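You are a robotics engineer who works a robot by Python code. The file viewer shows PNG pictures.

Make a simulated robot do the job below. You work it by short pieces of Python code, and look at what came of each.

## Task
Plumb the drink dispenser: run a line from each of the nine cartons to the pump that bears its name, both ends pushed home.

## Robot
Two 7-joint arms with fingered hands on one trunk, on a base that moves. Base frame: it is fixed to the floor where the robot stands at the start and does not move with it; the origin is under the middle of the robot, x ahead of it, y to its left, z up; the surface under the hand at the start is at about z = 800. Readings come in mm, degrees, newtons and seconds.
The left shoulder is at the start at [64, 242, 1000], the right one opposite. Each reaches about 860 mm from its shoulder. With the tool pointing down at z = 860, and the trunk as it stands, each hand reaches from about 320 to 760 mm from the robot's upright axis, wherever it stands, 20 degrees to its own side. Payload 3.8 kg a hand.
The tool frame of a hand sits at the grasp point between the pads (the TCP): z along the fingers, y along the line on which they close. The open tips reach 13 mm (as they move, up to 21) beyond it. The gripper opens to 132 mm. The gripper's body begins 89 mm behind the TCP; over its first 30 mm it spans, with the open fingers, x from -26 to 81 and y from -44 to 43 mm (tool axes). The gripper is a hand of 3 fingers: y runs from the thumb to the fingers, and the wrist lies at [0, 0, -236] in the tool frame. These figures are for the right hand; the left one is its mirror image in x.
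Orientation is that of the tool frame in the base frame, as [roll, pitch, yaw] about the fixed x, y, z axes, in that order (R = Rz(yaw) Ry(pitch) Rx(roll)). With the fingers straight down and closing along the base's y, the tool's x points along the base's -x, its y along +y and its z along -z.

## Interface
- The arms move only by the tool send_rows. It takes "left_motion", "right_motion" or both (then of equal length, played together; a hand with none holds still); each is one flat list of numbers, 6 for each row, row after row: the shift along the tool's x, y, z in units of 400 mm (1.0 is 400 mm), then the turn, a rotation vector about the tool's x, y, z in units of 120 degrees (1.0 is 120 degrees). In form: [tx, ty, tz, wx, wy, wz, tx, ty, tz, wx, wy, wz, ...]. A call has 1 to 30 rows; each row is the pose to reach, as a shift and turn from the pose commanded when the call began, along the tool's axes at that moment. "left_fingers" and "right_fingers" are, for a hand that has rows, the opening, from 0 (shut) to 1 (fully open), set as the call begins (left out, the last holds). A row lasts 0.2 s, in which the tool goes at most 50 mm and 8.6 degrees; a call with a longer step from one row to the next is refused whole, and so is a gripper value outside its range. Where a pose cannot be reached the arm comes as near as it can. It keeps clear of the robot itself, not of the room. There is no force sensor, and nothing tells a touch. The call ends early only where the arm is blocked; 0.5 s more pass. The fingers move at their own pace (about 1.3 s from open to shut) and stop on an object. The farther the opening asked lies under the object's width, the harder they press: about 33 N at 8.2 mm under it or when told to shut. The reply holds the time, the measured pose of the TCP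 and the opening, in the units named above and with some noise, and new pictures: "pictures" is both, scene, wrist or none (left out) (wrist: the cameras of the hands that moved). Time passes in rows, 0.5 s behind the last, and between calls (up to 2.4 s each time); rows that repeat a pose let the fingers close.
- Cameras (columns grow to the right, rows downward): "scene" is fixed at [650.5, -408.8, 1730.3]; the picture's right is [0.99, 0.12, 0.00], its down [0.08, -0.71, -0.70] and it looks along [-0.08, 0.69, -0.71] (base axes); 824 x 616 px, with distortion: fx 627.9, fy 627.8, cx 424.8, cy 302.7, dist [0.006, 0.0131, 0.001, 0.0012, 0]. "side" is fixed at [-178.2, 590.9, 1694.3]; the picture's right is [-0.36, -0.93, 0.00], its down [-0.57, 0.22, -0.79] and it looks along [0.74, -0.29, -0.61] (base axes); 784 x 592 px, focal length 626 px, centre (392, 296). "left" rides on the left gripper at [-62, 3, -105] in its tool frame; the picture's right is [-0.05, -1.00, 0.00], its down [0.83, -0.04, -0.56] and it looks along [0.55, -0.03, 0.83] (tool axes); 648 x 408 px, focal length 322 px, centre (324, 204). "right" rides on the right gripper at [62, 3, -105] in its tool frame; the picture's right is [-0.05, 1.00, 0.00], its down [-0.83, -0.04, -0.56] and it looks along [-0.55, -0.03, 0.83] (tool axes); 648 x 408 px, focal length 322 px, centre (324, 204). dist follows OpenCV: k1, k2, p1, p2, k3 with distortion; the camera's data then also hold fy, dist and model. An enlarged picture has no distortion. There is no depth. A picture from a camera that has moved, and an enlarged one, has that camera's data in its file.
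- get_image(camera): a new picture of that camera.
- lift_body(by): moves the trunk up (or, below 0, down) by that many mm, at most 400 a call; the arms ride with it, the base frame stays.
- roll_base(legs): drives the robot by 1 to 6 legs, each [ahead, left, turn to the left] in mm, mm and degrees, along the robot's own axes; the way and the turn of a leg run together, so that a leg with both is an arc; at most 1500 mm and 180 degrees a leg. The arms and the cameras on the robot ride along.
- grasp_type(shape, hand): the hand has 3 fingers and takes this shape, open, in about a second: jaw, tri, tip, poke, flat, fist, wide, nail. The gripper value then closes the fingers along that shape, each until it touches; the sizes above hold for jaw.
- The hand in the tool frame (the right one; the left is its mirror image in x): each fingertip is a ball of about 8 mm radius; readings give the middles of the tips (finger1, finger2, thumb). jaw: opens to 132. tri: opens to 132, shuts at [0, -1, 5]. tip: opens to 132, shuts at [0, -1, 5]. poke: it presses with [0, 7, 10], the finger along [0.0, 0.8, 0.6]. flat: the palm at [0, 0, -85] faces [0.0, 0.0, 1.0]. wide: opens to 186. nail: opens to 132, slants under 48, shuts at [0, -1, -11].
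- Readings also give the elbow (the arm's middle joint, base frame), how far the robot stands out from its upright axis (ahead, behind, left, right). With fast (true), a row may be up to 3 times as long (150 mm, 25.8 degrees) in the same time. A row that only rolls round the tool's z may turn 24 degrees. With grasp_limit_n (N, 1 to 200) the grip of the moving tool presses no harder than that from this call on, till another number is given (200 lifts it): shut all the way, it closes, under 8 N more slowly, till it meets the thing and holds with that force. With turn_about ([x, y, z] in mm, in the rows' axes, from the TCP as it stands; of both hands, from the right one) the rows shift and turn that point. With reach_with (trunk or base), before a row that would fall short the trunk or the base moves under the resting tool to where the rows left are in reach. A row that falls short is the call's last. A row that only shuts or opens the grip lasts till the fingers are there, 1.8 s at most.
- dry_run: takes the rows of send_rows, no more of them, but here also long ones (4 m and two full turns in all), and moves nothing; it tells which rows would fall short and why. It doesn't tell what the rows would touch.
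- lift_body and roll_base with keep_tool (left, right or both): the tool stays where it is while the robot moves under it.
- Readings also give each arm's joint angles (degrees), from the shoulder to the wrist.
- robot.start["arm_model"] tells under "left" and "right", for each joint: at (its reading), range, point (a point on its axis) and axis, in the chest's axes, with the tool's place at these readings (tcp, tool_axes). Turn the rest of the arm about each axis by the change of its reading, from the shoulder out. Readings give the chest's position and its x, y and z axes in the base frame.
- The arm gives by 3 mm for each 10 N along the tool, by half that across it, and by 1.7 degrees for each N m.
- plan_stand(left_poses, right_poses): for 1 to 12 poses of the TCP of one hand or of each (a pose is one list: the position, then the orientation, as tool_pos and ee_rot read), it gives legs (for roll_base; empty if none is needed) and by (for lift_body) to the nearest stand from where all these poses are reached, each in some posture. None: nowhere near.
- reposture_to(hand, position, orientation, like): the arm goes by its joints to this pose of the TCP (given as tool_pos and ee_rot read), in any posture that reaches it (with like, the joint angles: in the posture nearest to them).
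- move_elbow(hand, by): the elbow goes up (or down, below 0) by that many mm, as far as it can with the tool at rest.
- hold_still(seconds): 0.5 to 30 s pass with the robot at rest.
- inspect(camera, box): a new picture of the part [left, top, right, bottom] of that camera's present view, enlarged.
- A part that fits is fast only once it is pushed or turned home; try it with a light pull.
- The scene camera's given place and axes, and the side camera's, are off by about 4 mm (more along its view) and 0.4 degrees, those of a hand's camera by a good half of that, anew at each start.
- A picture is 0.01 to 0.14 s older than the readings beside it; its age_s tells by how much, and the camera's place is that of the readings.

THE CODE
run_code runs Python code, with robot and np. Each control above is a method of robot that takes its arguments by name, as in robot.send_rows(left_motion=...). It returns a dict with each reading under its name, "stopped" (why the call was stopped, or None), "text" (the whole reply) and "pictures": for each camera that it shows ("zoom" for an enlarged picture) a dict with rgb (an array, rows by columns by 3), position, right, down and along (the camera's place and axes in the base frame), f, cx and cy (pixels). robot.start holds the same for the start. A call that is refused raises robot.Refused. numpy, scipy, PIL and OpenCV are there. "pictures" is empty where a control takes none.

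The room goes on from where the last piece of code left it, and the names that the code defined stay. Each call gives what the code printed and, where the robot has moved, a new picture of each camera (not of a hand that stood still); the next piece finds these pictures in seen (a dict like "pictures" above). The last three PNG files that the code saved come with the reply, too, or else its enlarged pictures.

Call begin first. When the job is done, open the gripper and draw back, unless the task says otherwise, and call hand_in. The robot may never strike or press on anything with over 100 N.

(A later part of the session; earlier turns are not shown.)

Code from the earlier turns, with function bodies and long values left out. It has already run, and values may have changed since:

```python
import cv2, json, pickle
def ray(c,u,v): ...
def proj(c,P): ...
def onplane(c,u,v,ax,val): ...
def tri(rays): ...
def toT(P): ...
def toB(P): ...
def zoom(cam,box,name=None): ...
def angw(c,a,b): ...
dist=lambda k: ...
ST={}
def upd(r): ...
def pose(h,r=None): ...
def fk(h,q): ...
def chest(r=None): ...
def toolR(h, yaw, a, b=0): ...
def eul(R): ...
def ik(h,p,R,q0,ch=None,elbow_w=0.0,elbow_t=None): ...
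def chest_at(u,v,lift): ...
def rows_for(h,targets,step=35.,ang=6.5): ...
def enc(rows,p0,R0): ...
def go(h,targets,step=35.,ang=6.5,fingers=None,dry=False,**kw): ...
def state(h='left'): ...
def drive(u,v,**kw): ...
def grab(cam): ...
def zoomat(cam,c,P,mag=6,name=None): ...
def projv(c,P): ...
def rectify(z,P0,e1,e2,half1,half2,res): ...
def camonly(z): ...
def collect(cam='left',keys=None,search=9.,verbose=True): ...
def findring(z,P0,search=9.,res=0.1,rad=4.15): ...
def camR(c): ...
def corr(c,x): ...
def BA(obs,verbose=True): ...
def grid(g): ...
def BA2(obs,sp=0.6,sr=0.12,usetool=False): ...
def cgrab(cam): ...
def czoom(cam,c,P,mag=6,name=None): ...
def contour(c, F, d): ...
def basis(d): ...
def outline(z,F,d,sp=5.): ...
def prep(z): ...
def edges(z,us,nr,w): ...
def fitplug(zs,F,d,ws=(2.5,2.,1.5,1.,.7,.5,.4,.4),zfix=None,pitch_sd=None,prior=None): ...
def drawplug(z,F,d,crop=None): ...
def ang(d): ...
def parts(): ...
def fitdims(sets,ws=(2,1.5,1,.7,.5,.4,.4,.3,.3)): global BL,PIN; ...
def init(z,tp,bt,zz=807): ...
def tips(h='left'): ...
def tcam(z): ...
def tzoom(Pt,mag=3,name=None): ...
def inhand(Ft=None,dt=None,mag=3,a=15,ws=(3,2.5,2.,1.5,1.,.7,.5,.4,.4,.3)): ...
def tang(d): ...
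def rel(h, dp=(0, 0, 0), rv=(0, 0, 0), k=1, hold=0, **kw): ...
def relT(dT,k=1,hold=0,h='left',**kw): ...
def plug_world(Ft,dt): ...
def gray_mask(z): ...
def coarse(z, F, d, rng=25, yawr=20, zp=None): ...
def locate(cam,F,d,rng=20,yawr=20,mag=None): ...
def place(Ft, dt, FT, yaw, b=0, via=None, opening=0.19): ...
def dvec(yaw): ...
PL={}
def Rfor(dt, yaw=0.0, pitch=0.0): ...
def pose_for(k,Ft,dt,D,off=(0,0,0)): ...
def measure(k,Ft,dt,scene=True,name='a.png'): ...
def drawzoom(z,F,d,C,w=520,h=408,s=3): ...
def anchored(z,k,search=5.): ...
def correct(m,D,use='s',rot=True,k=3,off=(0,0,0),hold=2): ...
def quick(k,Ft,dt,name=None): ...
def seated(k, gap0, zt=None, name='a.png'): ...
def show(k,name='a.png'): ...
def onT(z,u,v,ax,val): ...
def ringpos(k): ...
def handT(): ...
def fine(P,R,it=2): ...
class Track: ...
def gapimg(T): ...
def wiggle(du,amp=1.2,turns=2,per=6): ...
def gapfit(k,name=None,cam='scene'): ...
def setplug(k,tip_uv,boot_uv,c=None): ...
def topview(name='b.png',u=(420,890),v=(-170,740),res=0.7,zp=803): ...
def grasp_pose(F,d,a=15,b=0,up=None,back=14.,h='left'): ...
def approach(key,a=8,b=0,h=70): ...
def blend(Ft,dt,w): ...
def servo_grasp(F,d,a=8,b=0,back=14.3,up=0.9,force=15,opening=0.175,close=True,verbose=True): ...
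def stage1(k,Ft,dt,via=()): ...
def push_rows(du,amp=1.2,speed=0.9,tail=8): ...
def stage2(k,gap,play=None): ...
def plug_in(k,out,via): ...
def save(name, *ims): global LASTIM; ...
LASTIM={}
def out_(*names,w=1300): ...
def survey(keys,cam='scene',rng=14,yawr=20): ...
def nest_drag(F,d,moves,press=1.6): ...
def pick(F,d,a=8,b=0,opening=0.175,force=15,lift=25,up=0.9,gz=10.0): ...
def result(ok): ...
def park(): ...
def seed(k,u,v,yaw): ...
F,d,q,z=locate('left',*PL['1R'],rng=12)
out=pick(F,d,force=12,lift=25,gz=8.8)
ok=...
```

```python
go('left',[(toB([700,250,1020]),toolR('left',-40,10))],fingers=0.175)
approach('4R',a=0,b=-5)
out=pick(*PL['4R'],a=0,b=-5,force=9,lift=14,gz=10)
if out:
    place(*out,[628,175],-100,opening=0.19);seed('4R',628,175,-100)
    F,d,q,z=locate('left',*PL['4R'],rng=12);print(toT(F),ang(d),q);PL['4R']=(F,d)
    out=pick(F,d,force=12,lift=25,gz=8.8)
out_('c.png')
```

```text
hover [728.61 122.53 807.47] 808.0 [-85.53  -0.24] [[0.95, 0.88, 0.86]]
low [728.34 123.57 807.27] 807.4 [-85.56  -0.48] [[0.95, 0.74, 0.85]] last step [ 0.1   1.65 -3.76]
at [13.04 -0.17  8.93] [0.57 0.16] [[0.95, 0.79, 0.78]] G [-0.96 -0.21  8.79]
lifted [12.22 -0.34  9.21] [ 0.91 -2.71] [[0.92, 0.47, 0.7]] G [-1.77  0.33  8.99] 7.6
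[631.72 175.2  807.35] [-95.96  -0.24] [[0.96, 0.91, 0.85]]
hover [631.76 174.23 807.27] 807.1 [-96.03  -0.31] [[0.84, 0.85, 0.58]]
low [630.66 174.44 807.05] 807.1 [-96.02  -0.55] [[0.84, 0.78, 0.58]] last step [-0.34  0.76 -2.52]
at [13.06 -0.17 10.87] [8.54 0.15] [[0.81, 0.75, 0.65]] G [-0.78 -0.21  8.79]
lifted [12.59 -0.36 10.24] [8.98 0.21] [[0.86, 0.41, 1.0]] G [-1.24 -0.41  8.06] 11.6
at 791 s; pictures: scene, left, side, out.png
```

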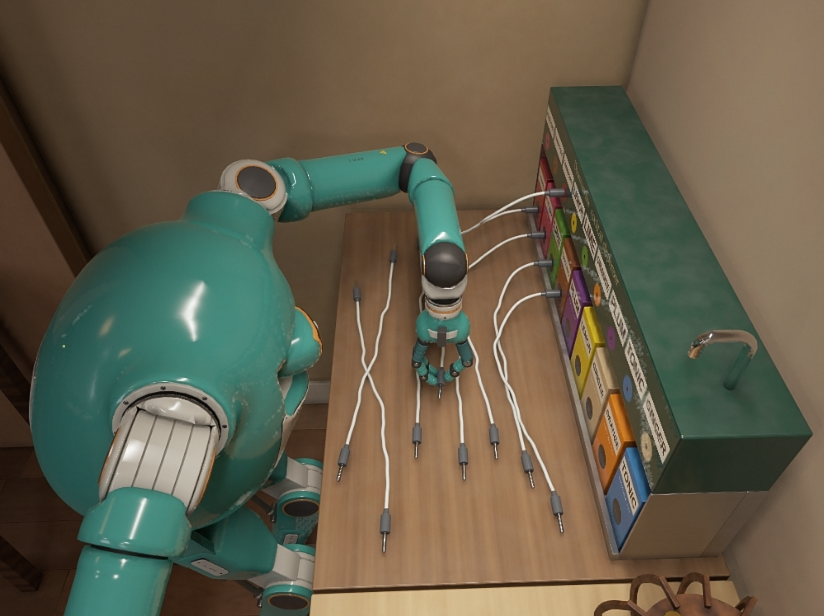

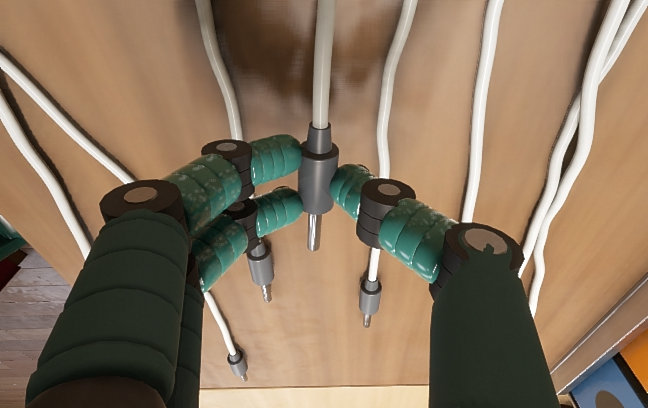

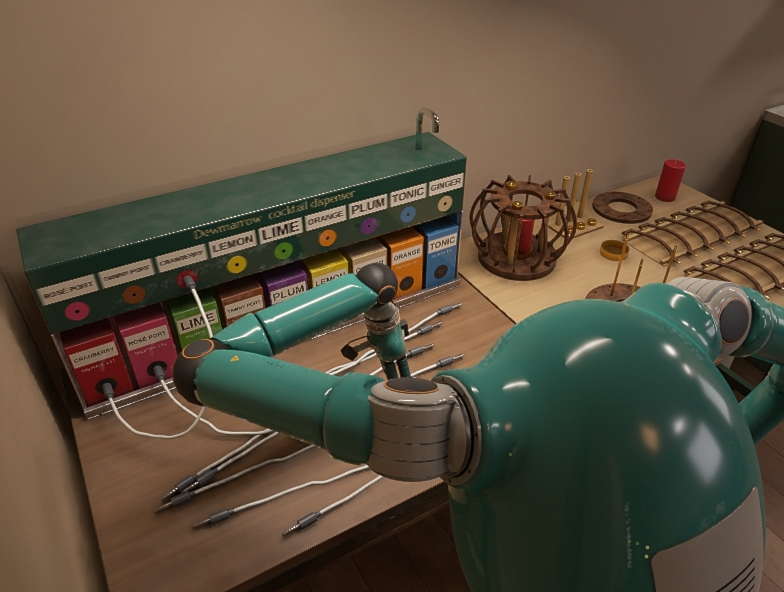

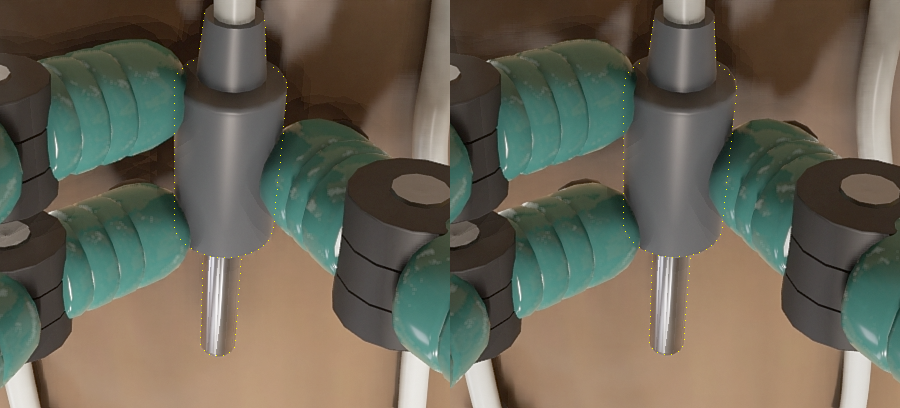

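```python
ok=plug_in('p0',out,[(toB([640,260,900]),toolR('left',-80,9)),(toB([650,380,1000]),toolR('left',-45,9)),(toB([665,500,1060]),toolR('left',-10,9)),(toB([690,620,1065]),toolR('left',0,9)),(toB([760,655,1050]),toolR('left',0,9))]);result(ok)
```

```text
left T [ 814.42  659.09 1039.9 ] rot [-179.7, -8.9, 8.6] w 10.7 q [91.9, 84.4, -47.9, 59.4, 87.4, -100.2, -92.2] elbowT [ 495.  618. 1175.] t 800.7
p0 wrist [-20.91  -0.2   -0.83] ang [-0.89  0.13] ring (0.39, 1.0) q [1.0, 0.38, 0.67] e [-0.61 -0.5  -0.87] | scene [-20.24  -0.19  -1.38] lam 0.87 gap 0.07 ring (1, 1) sq 0.58
p0 wrist [-9.56  0.37  0.03] ang [0.21 0.15] ring (0.43, 1.0) q [1.0, 0.36, 0.75] e [-0.41  0.78 -0.5 ] | scene [-8.43  0.4  -0.92] lam 1.47 gap 0.85 ring (1, 1) sq 0.57
entered? [ 3.08 -0.9   1.01] shift in hand [ 0.02 -0.01  0.45] [ 0.69 -0.35]
stage 1 depth [17.84 -1.14  1.23]
regrip [-38.09   0.57   4.18] 11.1 [[-12.1, 11.4, 3.4], [11.3, 15.0, 5.0], [0.2, -12.1, 3.2]]
asked/moved [(8.7, 4.8), (16.2, 12.9), (18.2, 13.1)]
p0 front vs mapped face 0.15 side -0.18 tilt -0.0 q 1.00
at 826 s; pictures: scene, left, side, out.png
```

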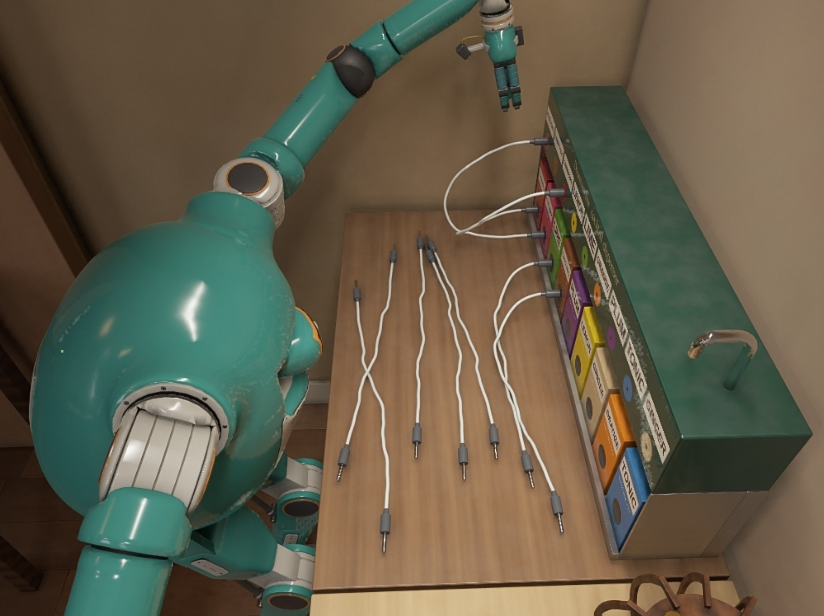

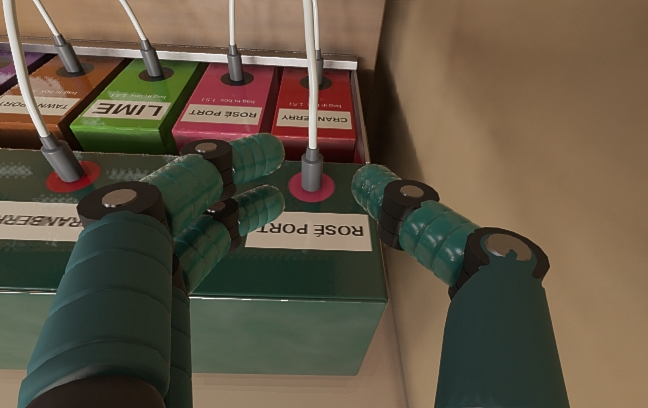

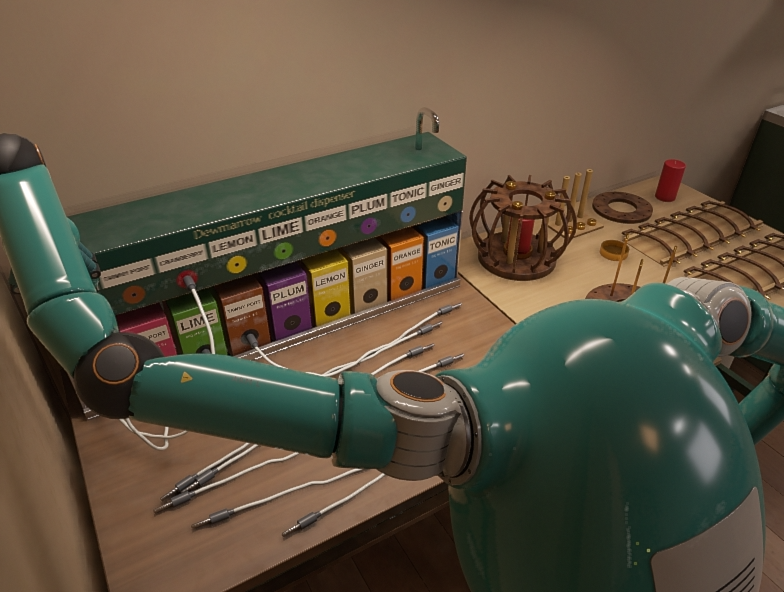

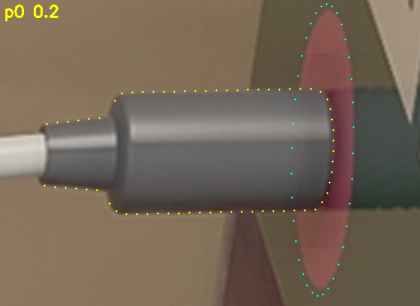

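```python
go('left',[(toB([740,450,1130]),toolR('left',0,13)),(toB([730,230,1080]),toolR('left',-40,10)),(toB([760,50,960]),toolR('left',-80,9))],fingers=0.175)
survey(['2R','3R']);approach('2R');out=pick(*PL['2R'],force=12,lift=30,gz=8.9)
ok=plug_in('p1',out,[(toB([770,60,900]),toolR('left',-80,9)),(toB([710,220,1000]),toolR('left',-45,9)),(toB([680,400,1070]),toolR('left',-10,9)),(toB([690,540,1075]),toolR('left',0,9)),(toB([760,566,1052]),toolR('left',0,9))]);result(ok)
```

```text
2R [801.7 -56.7] [-89.5   0.4] [[0.98, 0.85, 1.0]]
3R [767.5  18.2] [-86.2   0.1] [[0.82, 0.84, 1.0]]
hover [803.91 -55.22 807.39] 808.1 [-89.4   -0.59] [[0.92, 0.53, 0.91]]
low [803.25 -55.09 807.97] 808.5 [-89.38  -0.65] [[0.91, 0.65, 0.83]] last step [ 0.89  1.6  -3.84]
at [12.23  0.11  9.94] [ 8.76 -0.1 ] [[0.93, 0.64, 0.88]] G [-1.61  0.14  7.81]
lifted [11.52 -1.78  9.92] [ 8.92 -1.81] [[0.84, 0.42, 0.71]] G [-2.31 -1.34  7.75] 10.6
left T [ 813.87  566.23 1039.  ] rot [-179.5, -9.2, 6.5] w 10.4 q [99.6, 86.7, -58.9, 77.3, 94.9, -96.5, -76.5] elbowT [ 493.  620. 1189.] t 852.3
p1 wrist [-19.98  -0.16  -0.79] ang [-0.08  1.58] ring (0.5, 1.0) q [1.0, 0.46, 0.79] e [-0.03  0.5  -0.04] | scene [-19.64  -0.15  -1.08] lam 0.45 gap 0.01 ring (1, 1) sq 0.56
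p1 wrist [-9.65 -0.83  0.12] ang [-0.13  0.04] ring (0.49, 1.0) q [1.0, 0.43, 0.71] e [-0.66  0.47 -0.81] | scene [-10.01  -0.83   0.43] lam -0.47 gap 0.13 ring (1, 1) sq 0.58
entered? [ 4.27 -0.85  1.32] shift in hand [-0.36 -0.02  0.04] [3.32 0.05]
stage 1 depth [17.9  -0.04  1.84]
regrip [-37.54   0.94   3.96] 10.0 [[-11.9, 10.6, 5.2], [12.1, 15.1, 5.0], [0.1, -11.2, 3.0]]
asked/moved [(8.7, 5.0), (16.1, 12.7), (18.1, 14.1), (19.3, 14.3)]
p1 front vs mapped face 0.23 side -0.08 tilt 0.3 q 0.98
at 878 s; pictures: scene, left, side, out.png
```

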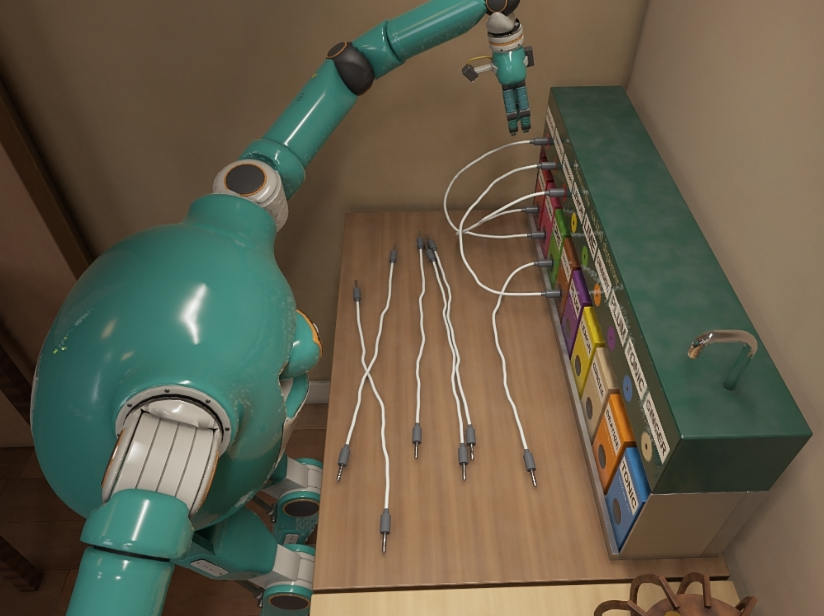

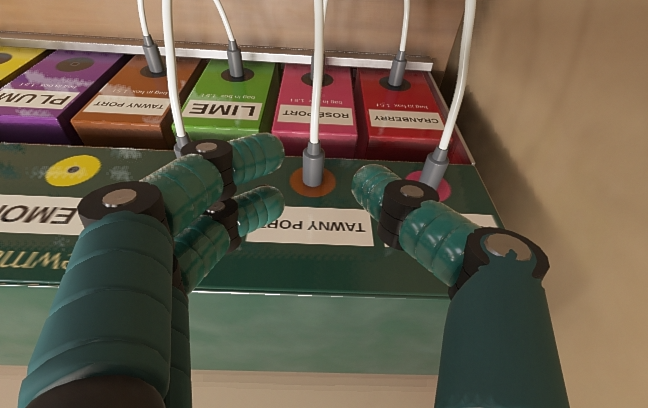

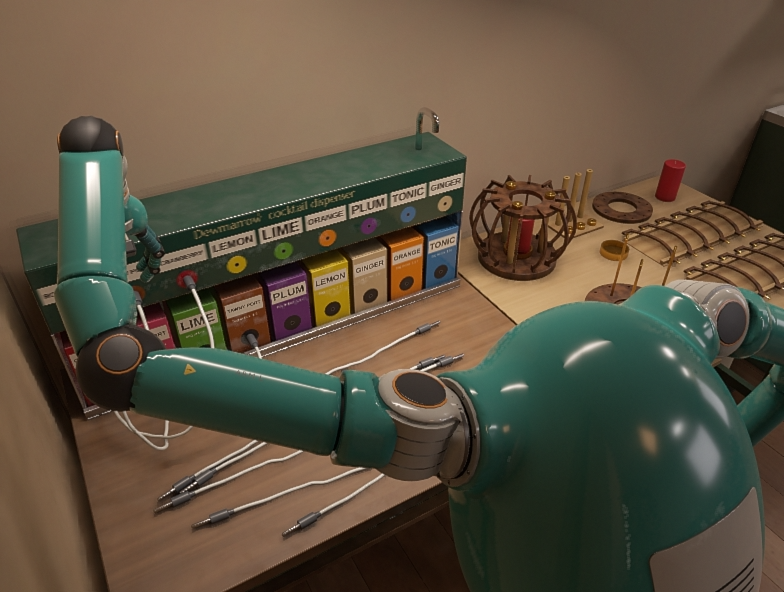

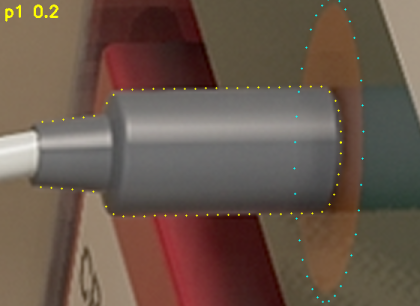

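```python
park();topview();out_('b.png')
```

```text
at 884 s; pictures: scene, left, side, out.png
```

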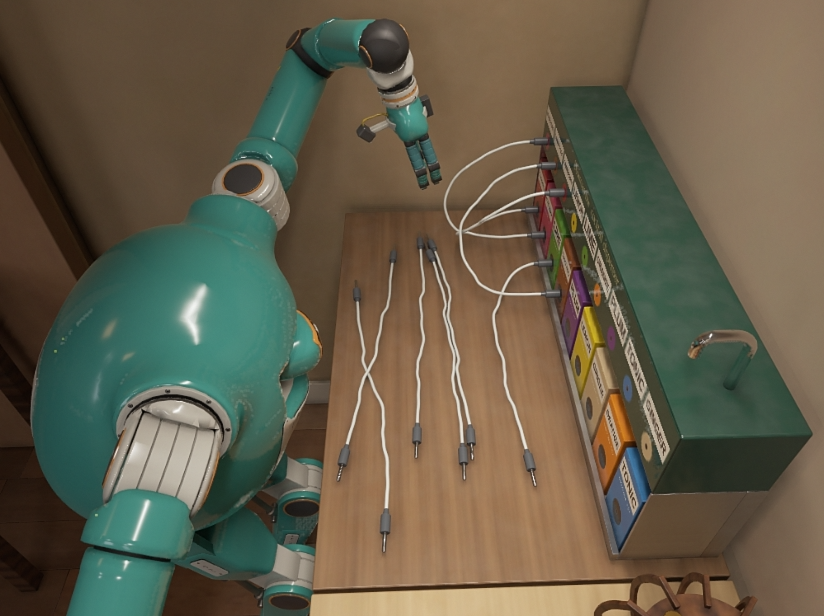

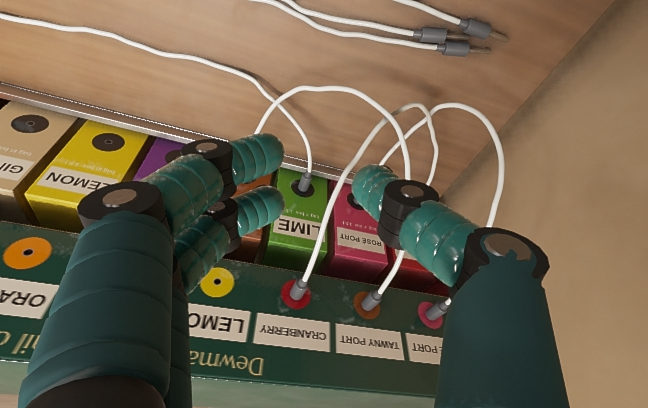

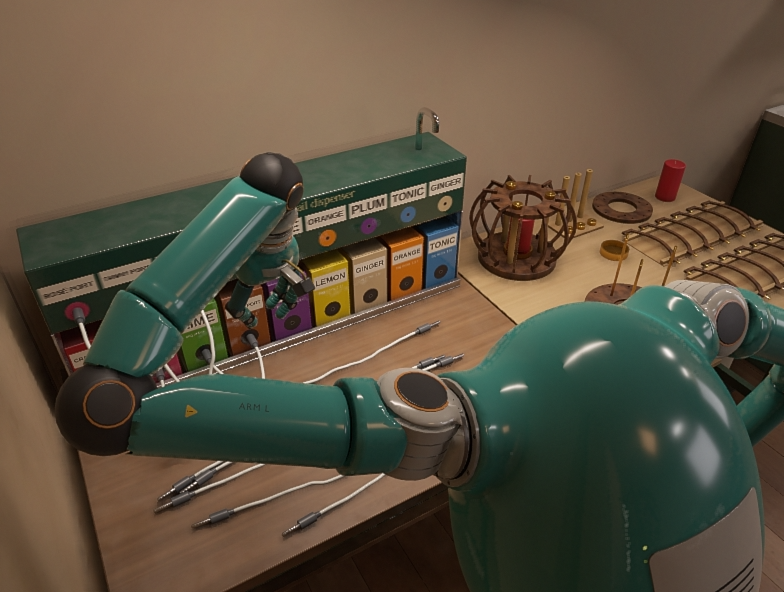

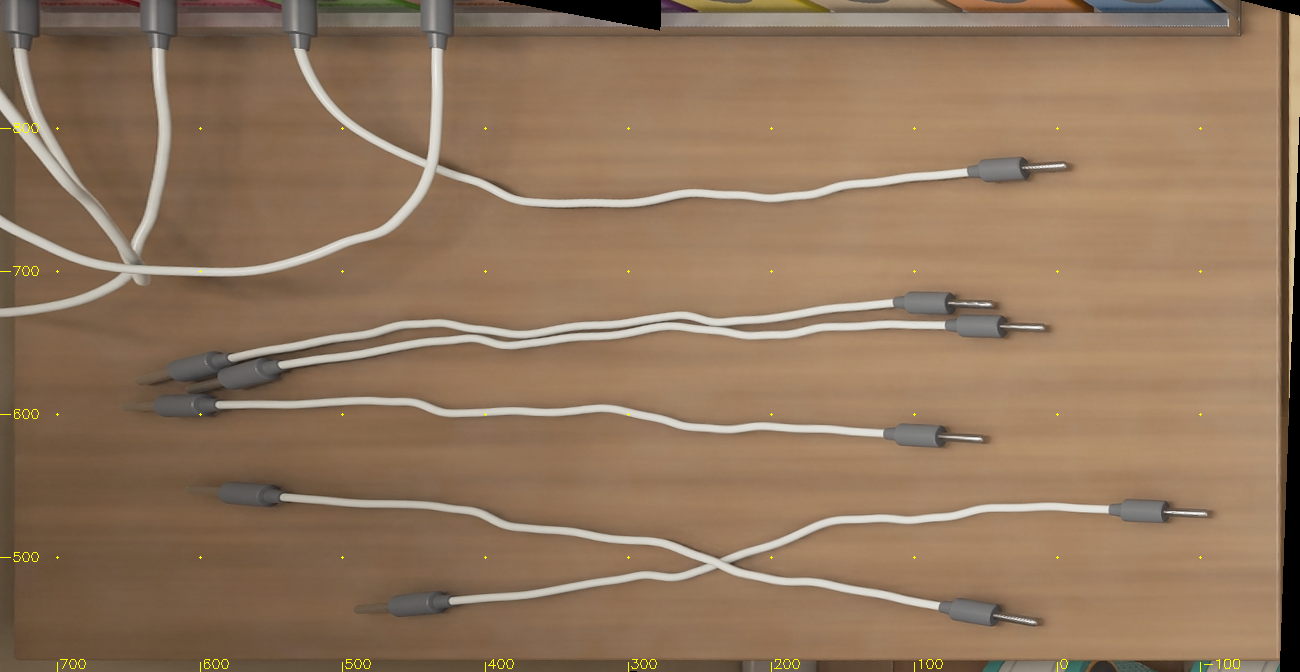

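```python
go('left',[(toB([680,250,1050]),toolR('left',-40,10))],fingers=0.175)
seed('5R',678,72,-90);seed('3R',772,21,-87);survey(['5R','3R'],rng=6)
approach('5R',a=0);F,d,q,z=locate('left',*PL['5R'],rng=5);print(toT(F),ang(d),q)
if q[0][1]>0.4:
    nest_drag(F,d,[[14,0,0],[22,-4,0]]);relT([0,0,60],k=3);rel('left',hold=2,left_fingers=0.175)
    approach('3R');out=pick(*PL['3R'],force=12,lift=35,gz=9)
    if out:
        place(*out,[553,150],-120,via=[(toB([690,70,865]),toolR('left',-100,9)),(toB([600,130,860]),toolR('left',-115,9))],opening=0.19);seed('3R',553,150,-120)
        go('left',[(toB([620,280,1000]),toolR('left',-60,10))]);park();topview();out_('b.png')
    else: out_('c.png')
```

```text
5R [677.2  72.3] [-91.1  -0.1] [[0.94, 0.86, 1.0]]
3R [771.6  20.7] [-86.1   0.2] [[0.96, 0.84, 0.69]]
[678.81  72.65 807.24] [-91.3  -0.8] [[0.97, 0.9, 0.58]]
nest [ 0.75 -0.95  1.64] 5.1
[692.56  86.02 824.66] 5.4
[715.64  82.08 825.16] 4.6
hover [773.39  20.63 807.16] 806.1 [-86.27   0.07] [[0.9, 0.66, 0.5]]
low [772.92  20.43 807.59] 808.0 [-86.13  -0.73] [[0.91, 0.72, 0.88]] last step [-0.49  0.52 -2.83]
at [13.16  0.19 10.66] [8.41 0.33] [[0.93, 0.7, 0.96]] G [-0.69  0.11  8.61]
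lifted [13.1  -1.92 10.73] [ 8.08 -1.02] [[0.86, 0.47, 0.78]] G [-0.76 -1.67  8.76] 12.2
at 924 s; pictures: scene, side, out.png
```

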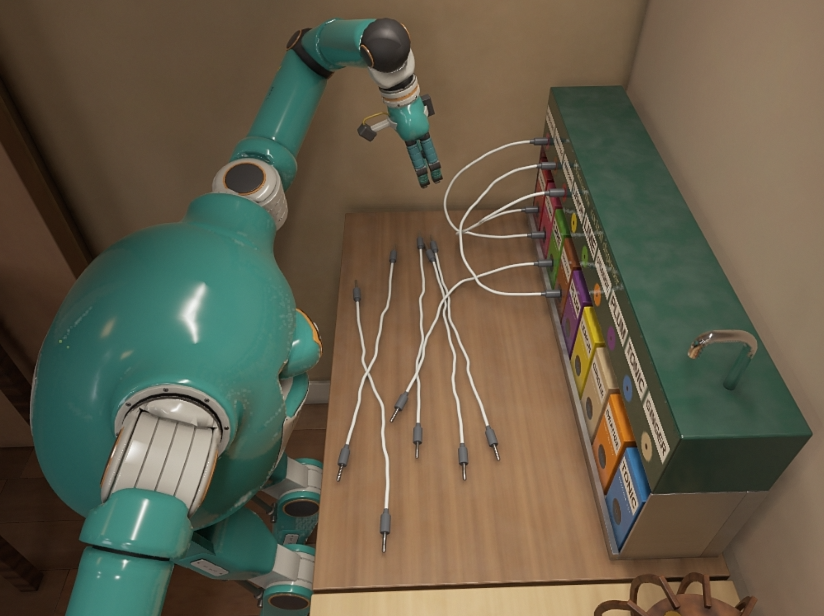

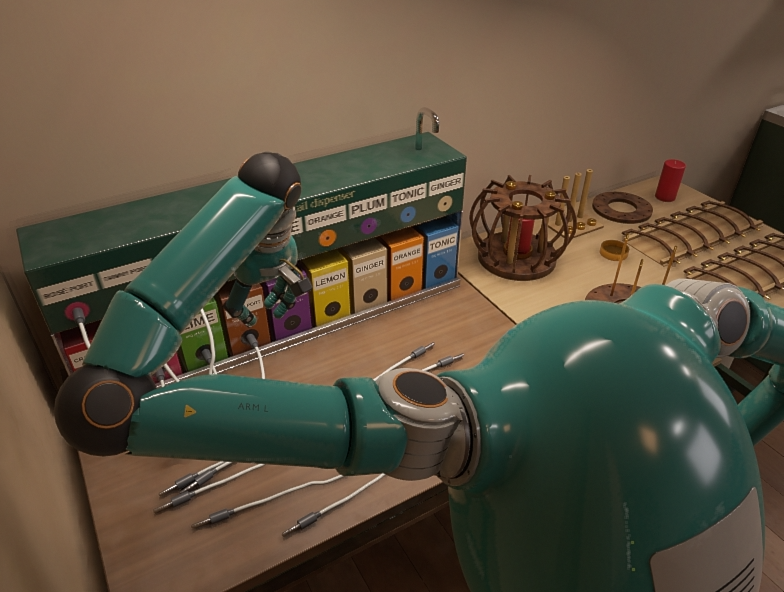

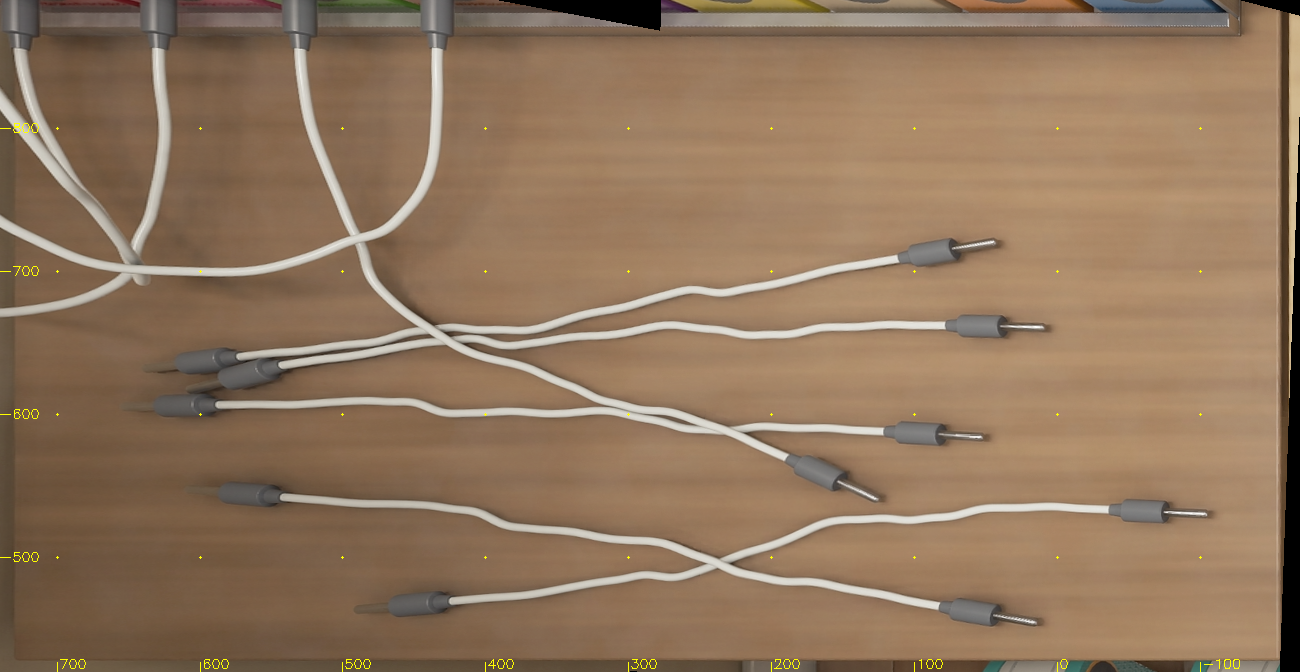

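```python
go('left',[(toB([680,250,1050]),toolR('left',-40,10))],fingers=0.175)
seed('5R',716,70,-82);survey(['5R']);approach('5R');out=pick(*PL['5R'],force=12,lift=35,gz=8.9)
ok=plug_in('c4',out,[(toB([765,150,885]),toolR('left',-55,9)),(toB([800,250,875]),toolR('left',-15,9))]);result(ok)
if ok: park();topview('t.png');out_('t.png',LASTIM['b.png'][::2,::2])
```

```text
5R [715.3  69.5] [-80.    0.1] [[0.97, 0.84, 0.93]]
hover [717.12  69.94 807.12] 805.6 [-80.29   0.35] [[0.73, 0.86, 0.33]]
low [716.37  69.14 807.43] 807.6 [-80.06  -0.37] [[0.75, 0.7, 0.46]] last step [ 0.02  1.58 -1.72]
at [13.7  -0.43 11.41] [ 8.17 -0.2 ] [[0.78, 0.71, 0.22]] G [-0.16 -0.38  9.42]
hand sits too high
at 935 s; pictures: scene, left, side, out.png
```

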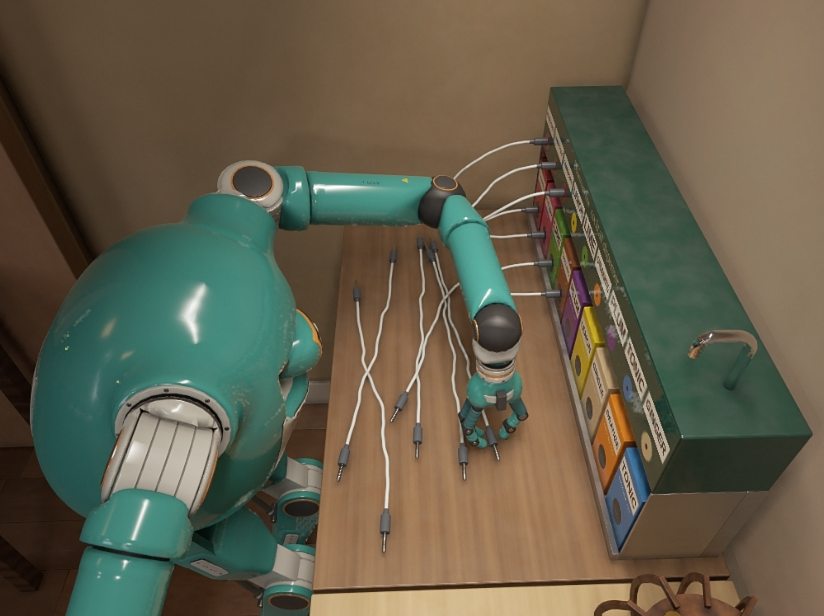

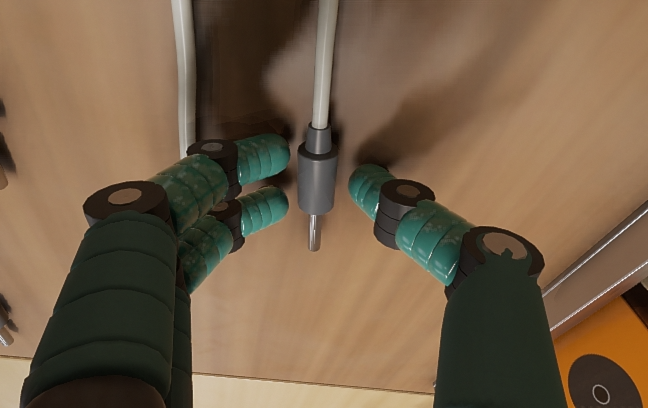

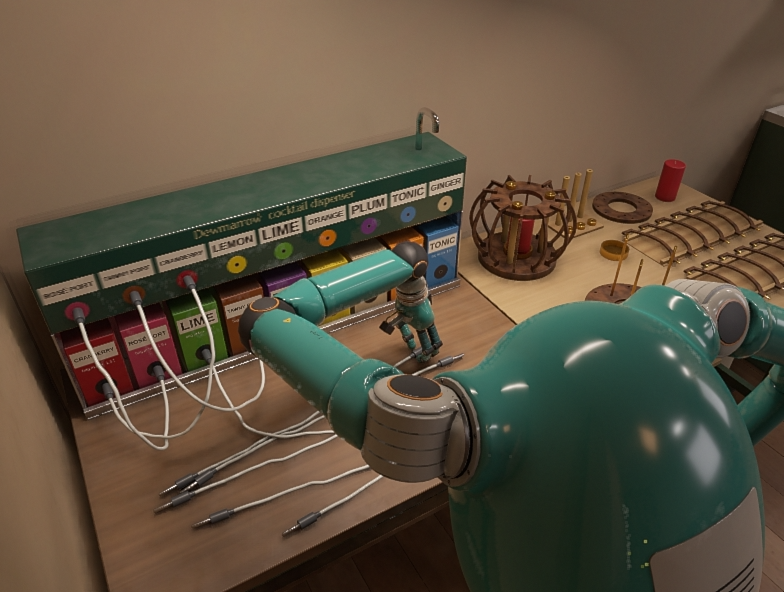

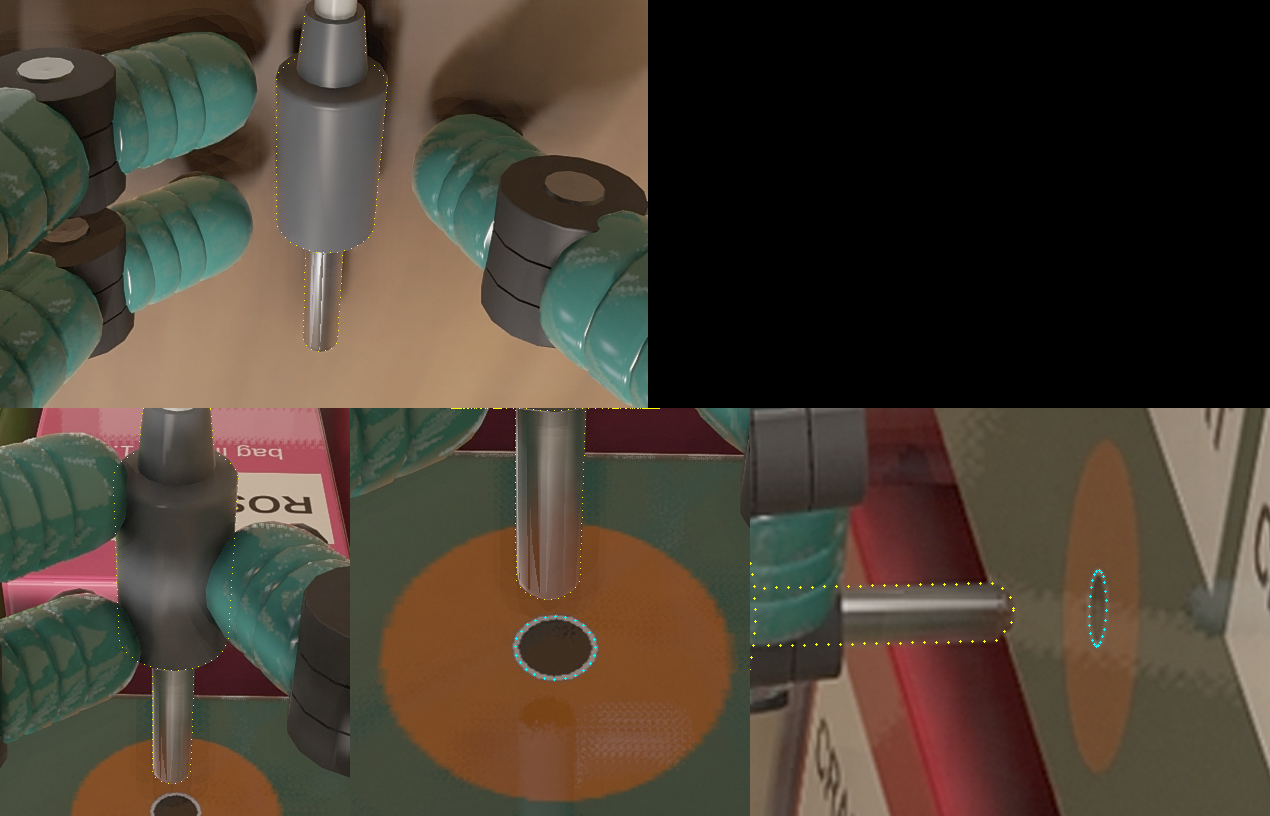

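```python
def pick(F,d,a=8,b=0,opening=0.175,force=12,lift=25,up=0.9,gz=8.9,resume=None):
    out=resume or servo_grasp(F,d,a=a,b=b,back=13.7,up=up,force=force,opening=opening,close=False)
    if out is None: return None
    Ft,dt,z1=out;G=Ft-14*dt;want=7.7 if a else 6.5
    if G[2]>want+0.7:
        dz=min(G[2]-want,2.0);relT([0,0,-dz],k=1,hold=1);Ft,dt,q,z1=inhand(Ft,dt,mag=2.7);G=Ft-14*dt;print('trim',round(dz,1),'G',G)
    if G[2]>gz: print('hand sits too high');save('c.png',drawplug(z1,Ft,dt));return None
    rel('left',hold=5,left_fingers=0.0,grasp_limit_n=force)
    Ft,dt,q,z1=inhand(Ft,dt,mag=2.7,ws=(4,3,2.5,2.,1.5,1.,.7,.5,.4,.3));i1=drawplug(z1,Ft,dt)
    relT([0,0,8],k=2,hold=3)
    Ft,dt,q,z2=inhand(Ft,dt,mag=2.7);G=Ft-14*dt;print('lifted',Ft,tang(dt),q,'G',G,ST['left_width'])
    save('c.png',i1[:,100:550],drawplug(z2,Ft,dt)[:,100:550])
    if G[2]>gz or abs(G[0]+0.5)>2.4 or q[0][0]<0.55 or ST['left_width']<7.5 or ST['left_width']>15: print('grip not good');return None
    if lift: relT([0,0,lift],k=3)
    return Ft,dt
def result(ok,top=True):
    if ok and top: park();topview('t.png');t=LASTIM['t.png'].copy();b=cv2.resize(LASTIM['b.png'],None,fx=0.45,fy=0.45,interpolation=cv2.INTER_AREA);t[-b.shape[0]-16:-16,30:30+b.shape[1]]=b;out_(t,w=1100)
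    elif ok: out_('b.png',w=360)
    else: out_(*[k for k in('c.png','a.png') if k in LASTIM],w=1000)
    LASTIM.pop('a.png',None)
Ft,dt,q,z=inhand(np.array([13.7,-0.43,11.41]),np.array([0.99,0,0.142]),mag=2.7)
out=pick(*PL['5R'],lift=35,resume=(Ft,dt,z))
ok=plug_in('c4',out,[(toB([765,150,885]),toolR('left',-55,9)),(toB([800,250,875]),toolR('left',-15,9))]);result(ok)
```

```text
trim 2.0 G [ 0.51 -0.49  9.87]
hand sits too high
at 938 s; pictures: scene, side, out.png
```

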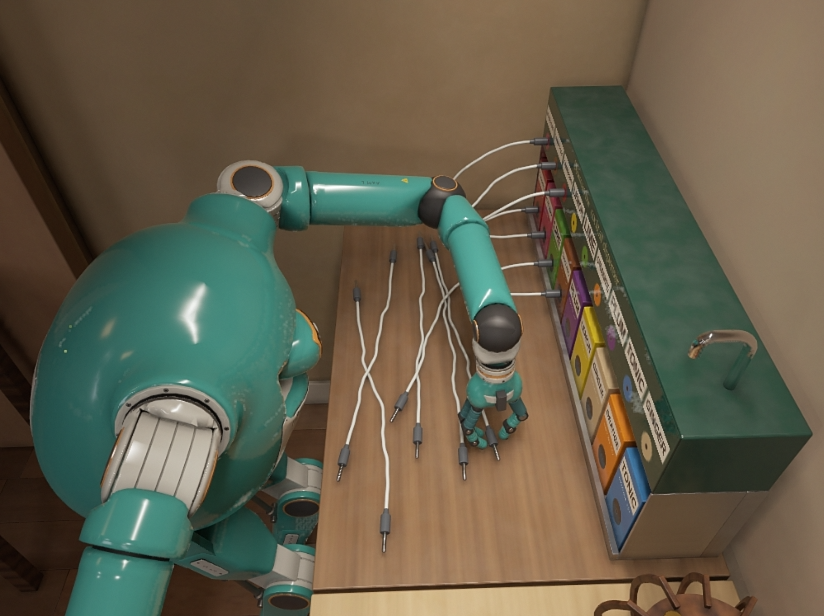

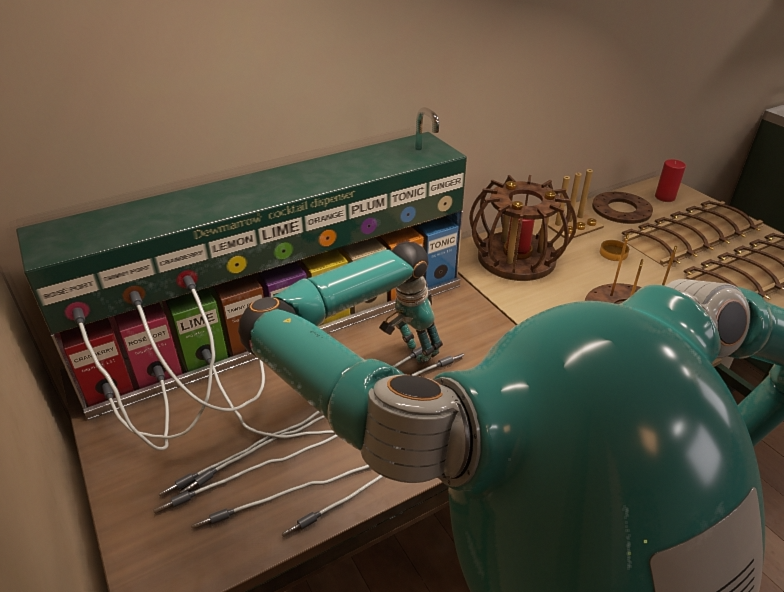

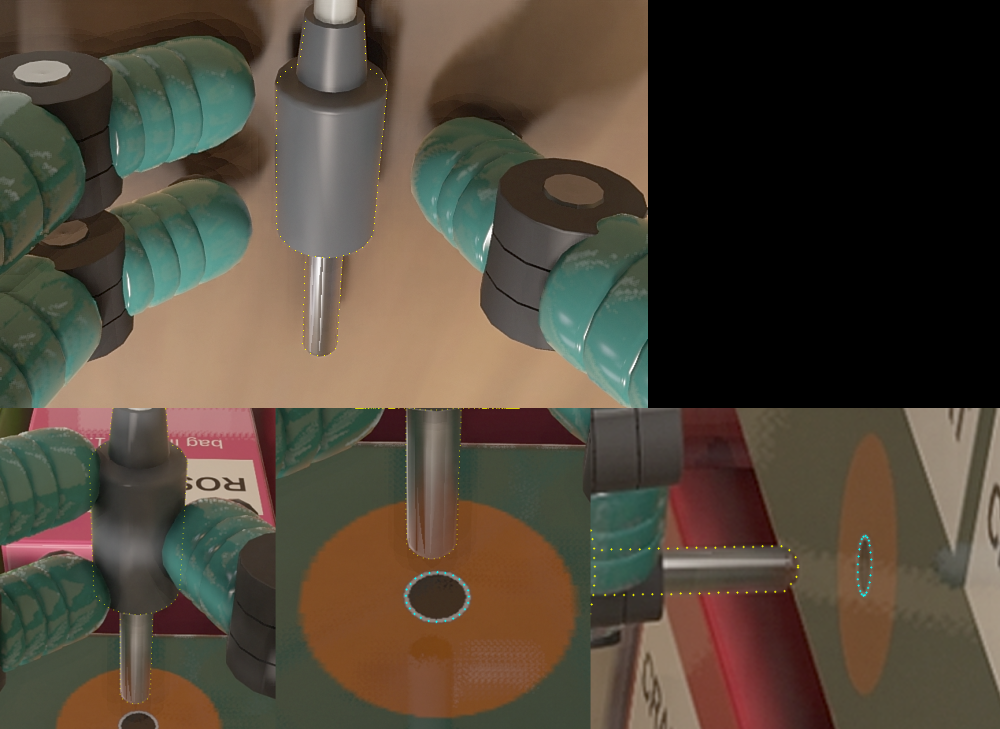

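```python
print(toT(handT()[0]),tips())
relT([0,0,1.2],k=1,hold=1)
Ft,dt,q,z=inhand(np.array([13.0,-0.43,10.]),np.array([0.99,0,0.142]),mag=2.7);print(Ft,q,toT(handT()[0]))
out=None
if toT(handT()[0])[2]<816.5:
    rel('left',hold=5,left_fingers=0.0,grasp_limit_n=12);relT([0,0,8],k=2,hold=3)
    Ft,dt,q,z2=inhand(Ft,dt,mag=2.7,ws=(4,3,2.5,2.,1.5,1.,.7,.5,.4,.3));G=Ft-14*dt;print('lifted',Ft,tang(dt),q,'G',G,ST['left_width']);save('c.png',drawplug(z2,Ft,dt))
    if G[2]<9.3 and ST['left_width']>9.5: relT([0,0,35],k=3);out=(Ft,dt)
ok=plug_in('c4',out,[(toB([765,150,885]),toolR('left',-55,9)),(toB([800,250,875]),toolR('left',-15,9))]);result(ok)
```

```text
[714.55  84.12 816.  ] [[694.36  90.79 809.41]
 [697.14  68.1  813.69]
 [736.04  86.17 813.11]]
[13.2  -0.01 10.67] [[0.77, 0.64, 0.39]] [714.84  84.19 816.36]
lifted [11.69 -0.04  8.62] [8.49 0.11] [[0.75, 0.44, 0.83]] G [-2.15 -0.06  6.56] 11.9
left T [812.1  290.11 861.6 ] rot [-179.9, -8.4, 8.6] w 12.0 q [93.7, 59.4, -66.8, 97.3, 79.7, -84.7, -31.4] elbowT [ 595.  528. 1102.] t 948.0
c4 wrist [-23.01   0.1    1.44] ang [0.27 0.86] ring (0.46, 1.0) q [0.82, 0.46, 0.62] e [-0.28  0.63 -0.38] | scene [-21.23   0.12  -0.05] lam 2.32 gap 0.22 ring (1, 1) sq 0.61
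c4 wrist [-6.53 -0.48  0.35] ang [-0.12  2.97] ring (0.44, 1.0) q [0.77, 0.5, 0.71] e [-0.32  0.03 -0.4 ] | scene [-6.4  -0.48  0.24] lam 0.17 gap 0.71 ring (1, 1) sq 0.55
c4 wrist [-7.94  0.    2.12] ang [-0.12  2.18] ring (0.37, 1.0) q [0.67, 0.48, 0.35] e [-0.37 -0.26 -0.42] | scene [-7.8   0.01  2.  ] lam 0.18 gap 1.12 ring (1, 1) sq 0.54
c4 wrist [-8.13 -0.42  2.33] ang [-0.08  3.91] ring (0.37, 1.0) q [0.73, 0.5, 0.29] e [-0.73  0.21 -0.78] | scene [-7.98 -0.42  2.18] lam 0.21 gap 0.02 ring (1, 1) sq 0.33
entered? [ 0.97 -0.91  0.05] shift in hand [-0.48 -0.41 -0.42] [-4.59  0.29]
did not enter
at 956 s; pictures: scene, left, side, out.png
```

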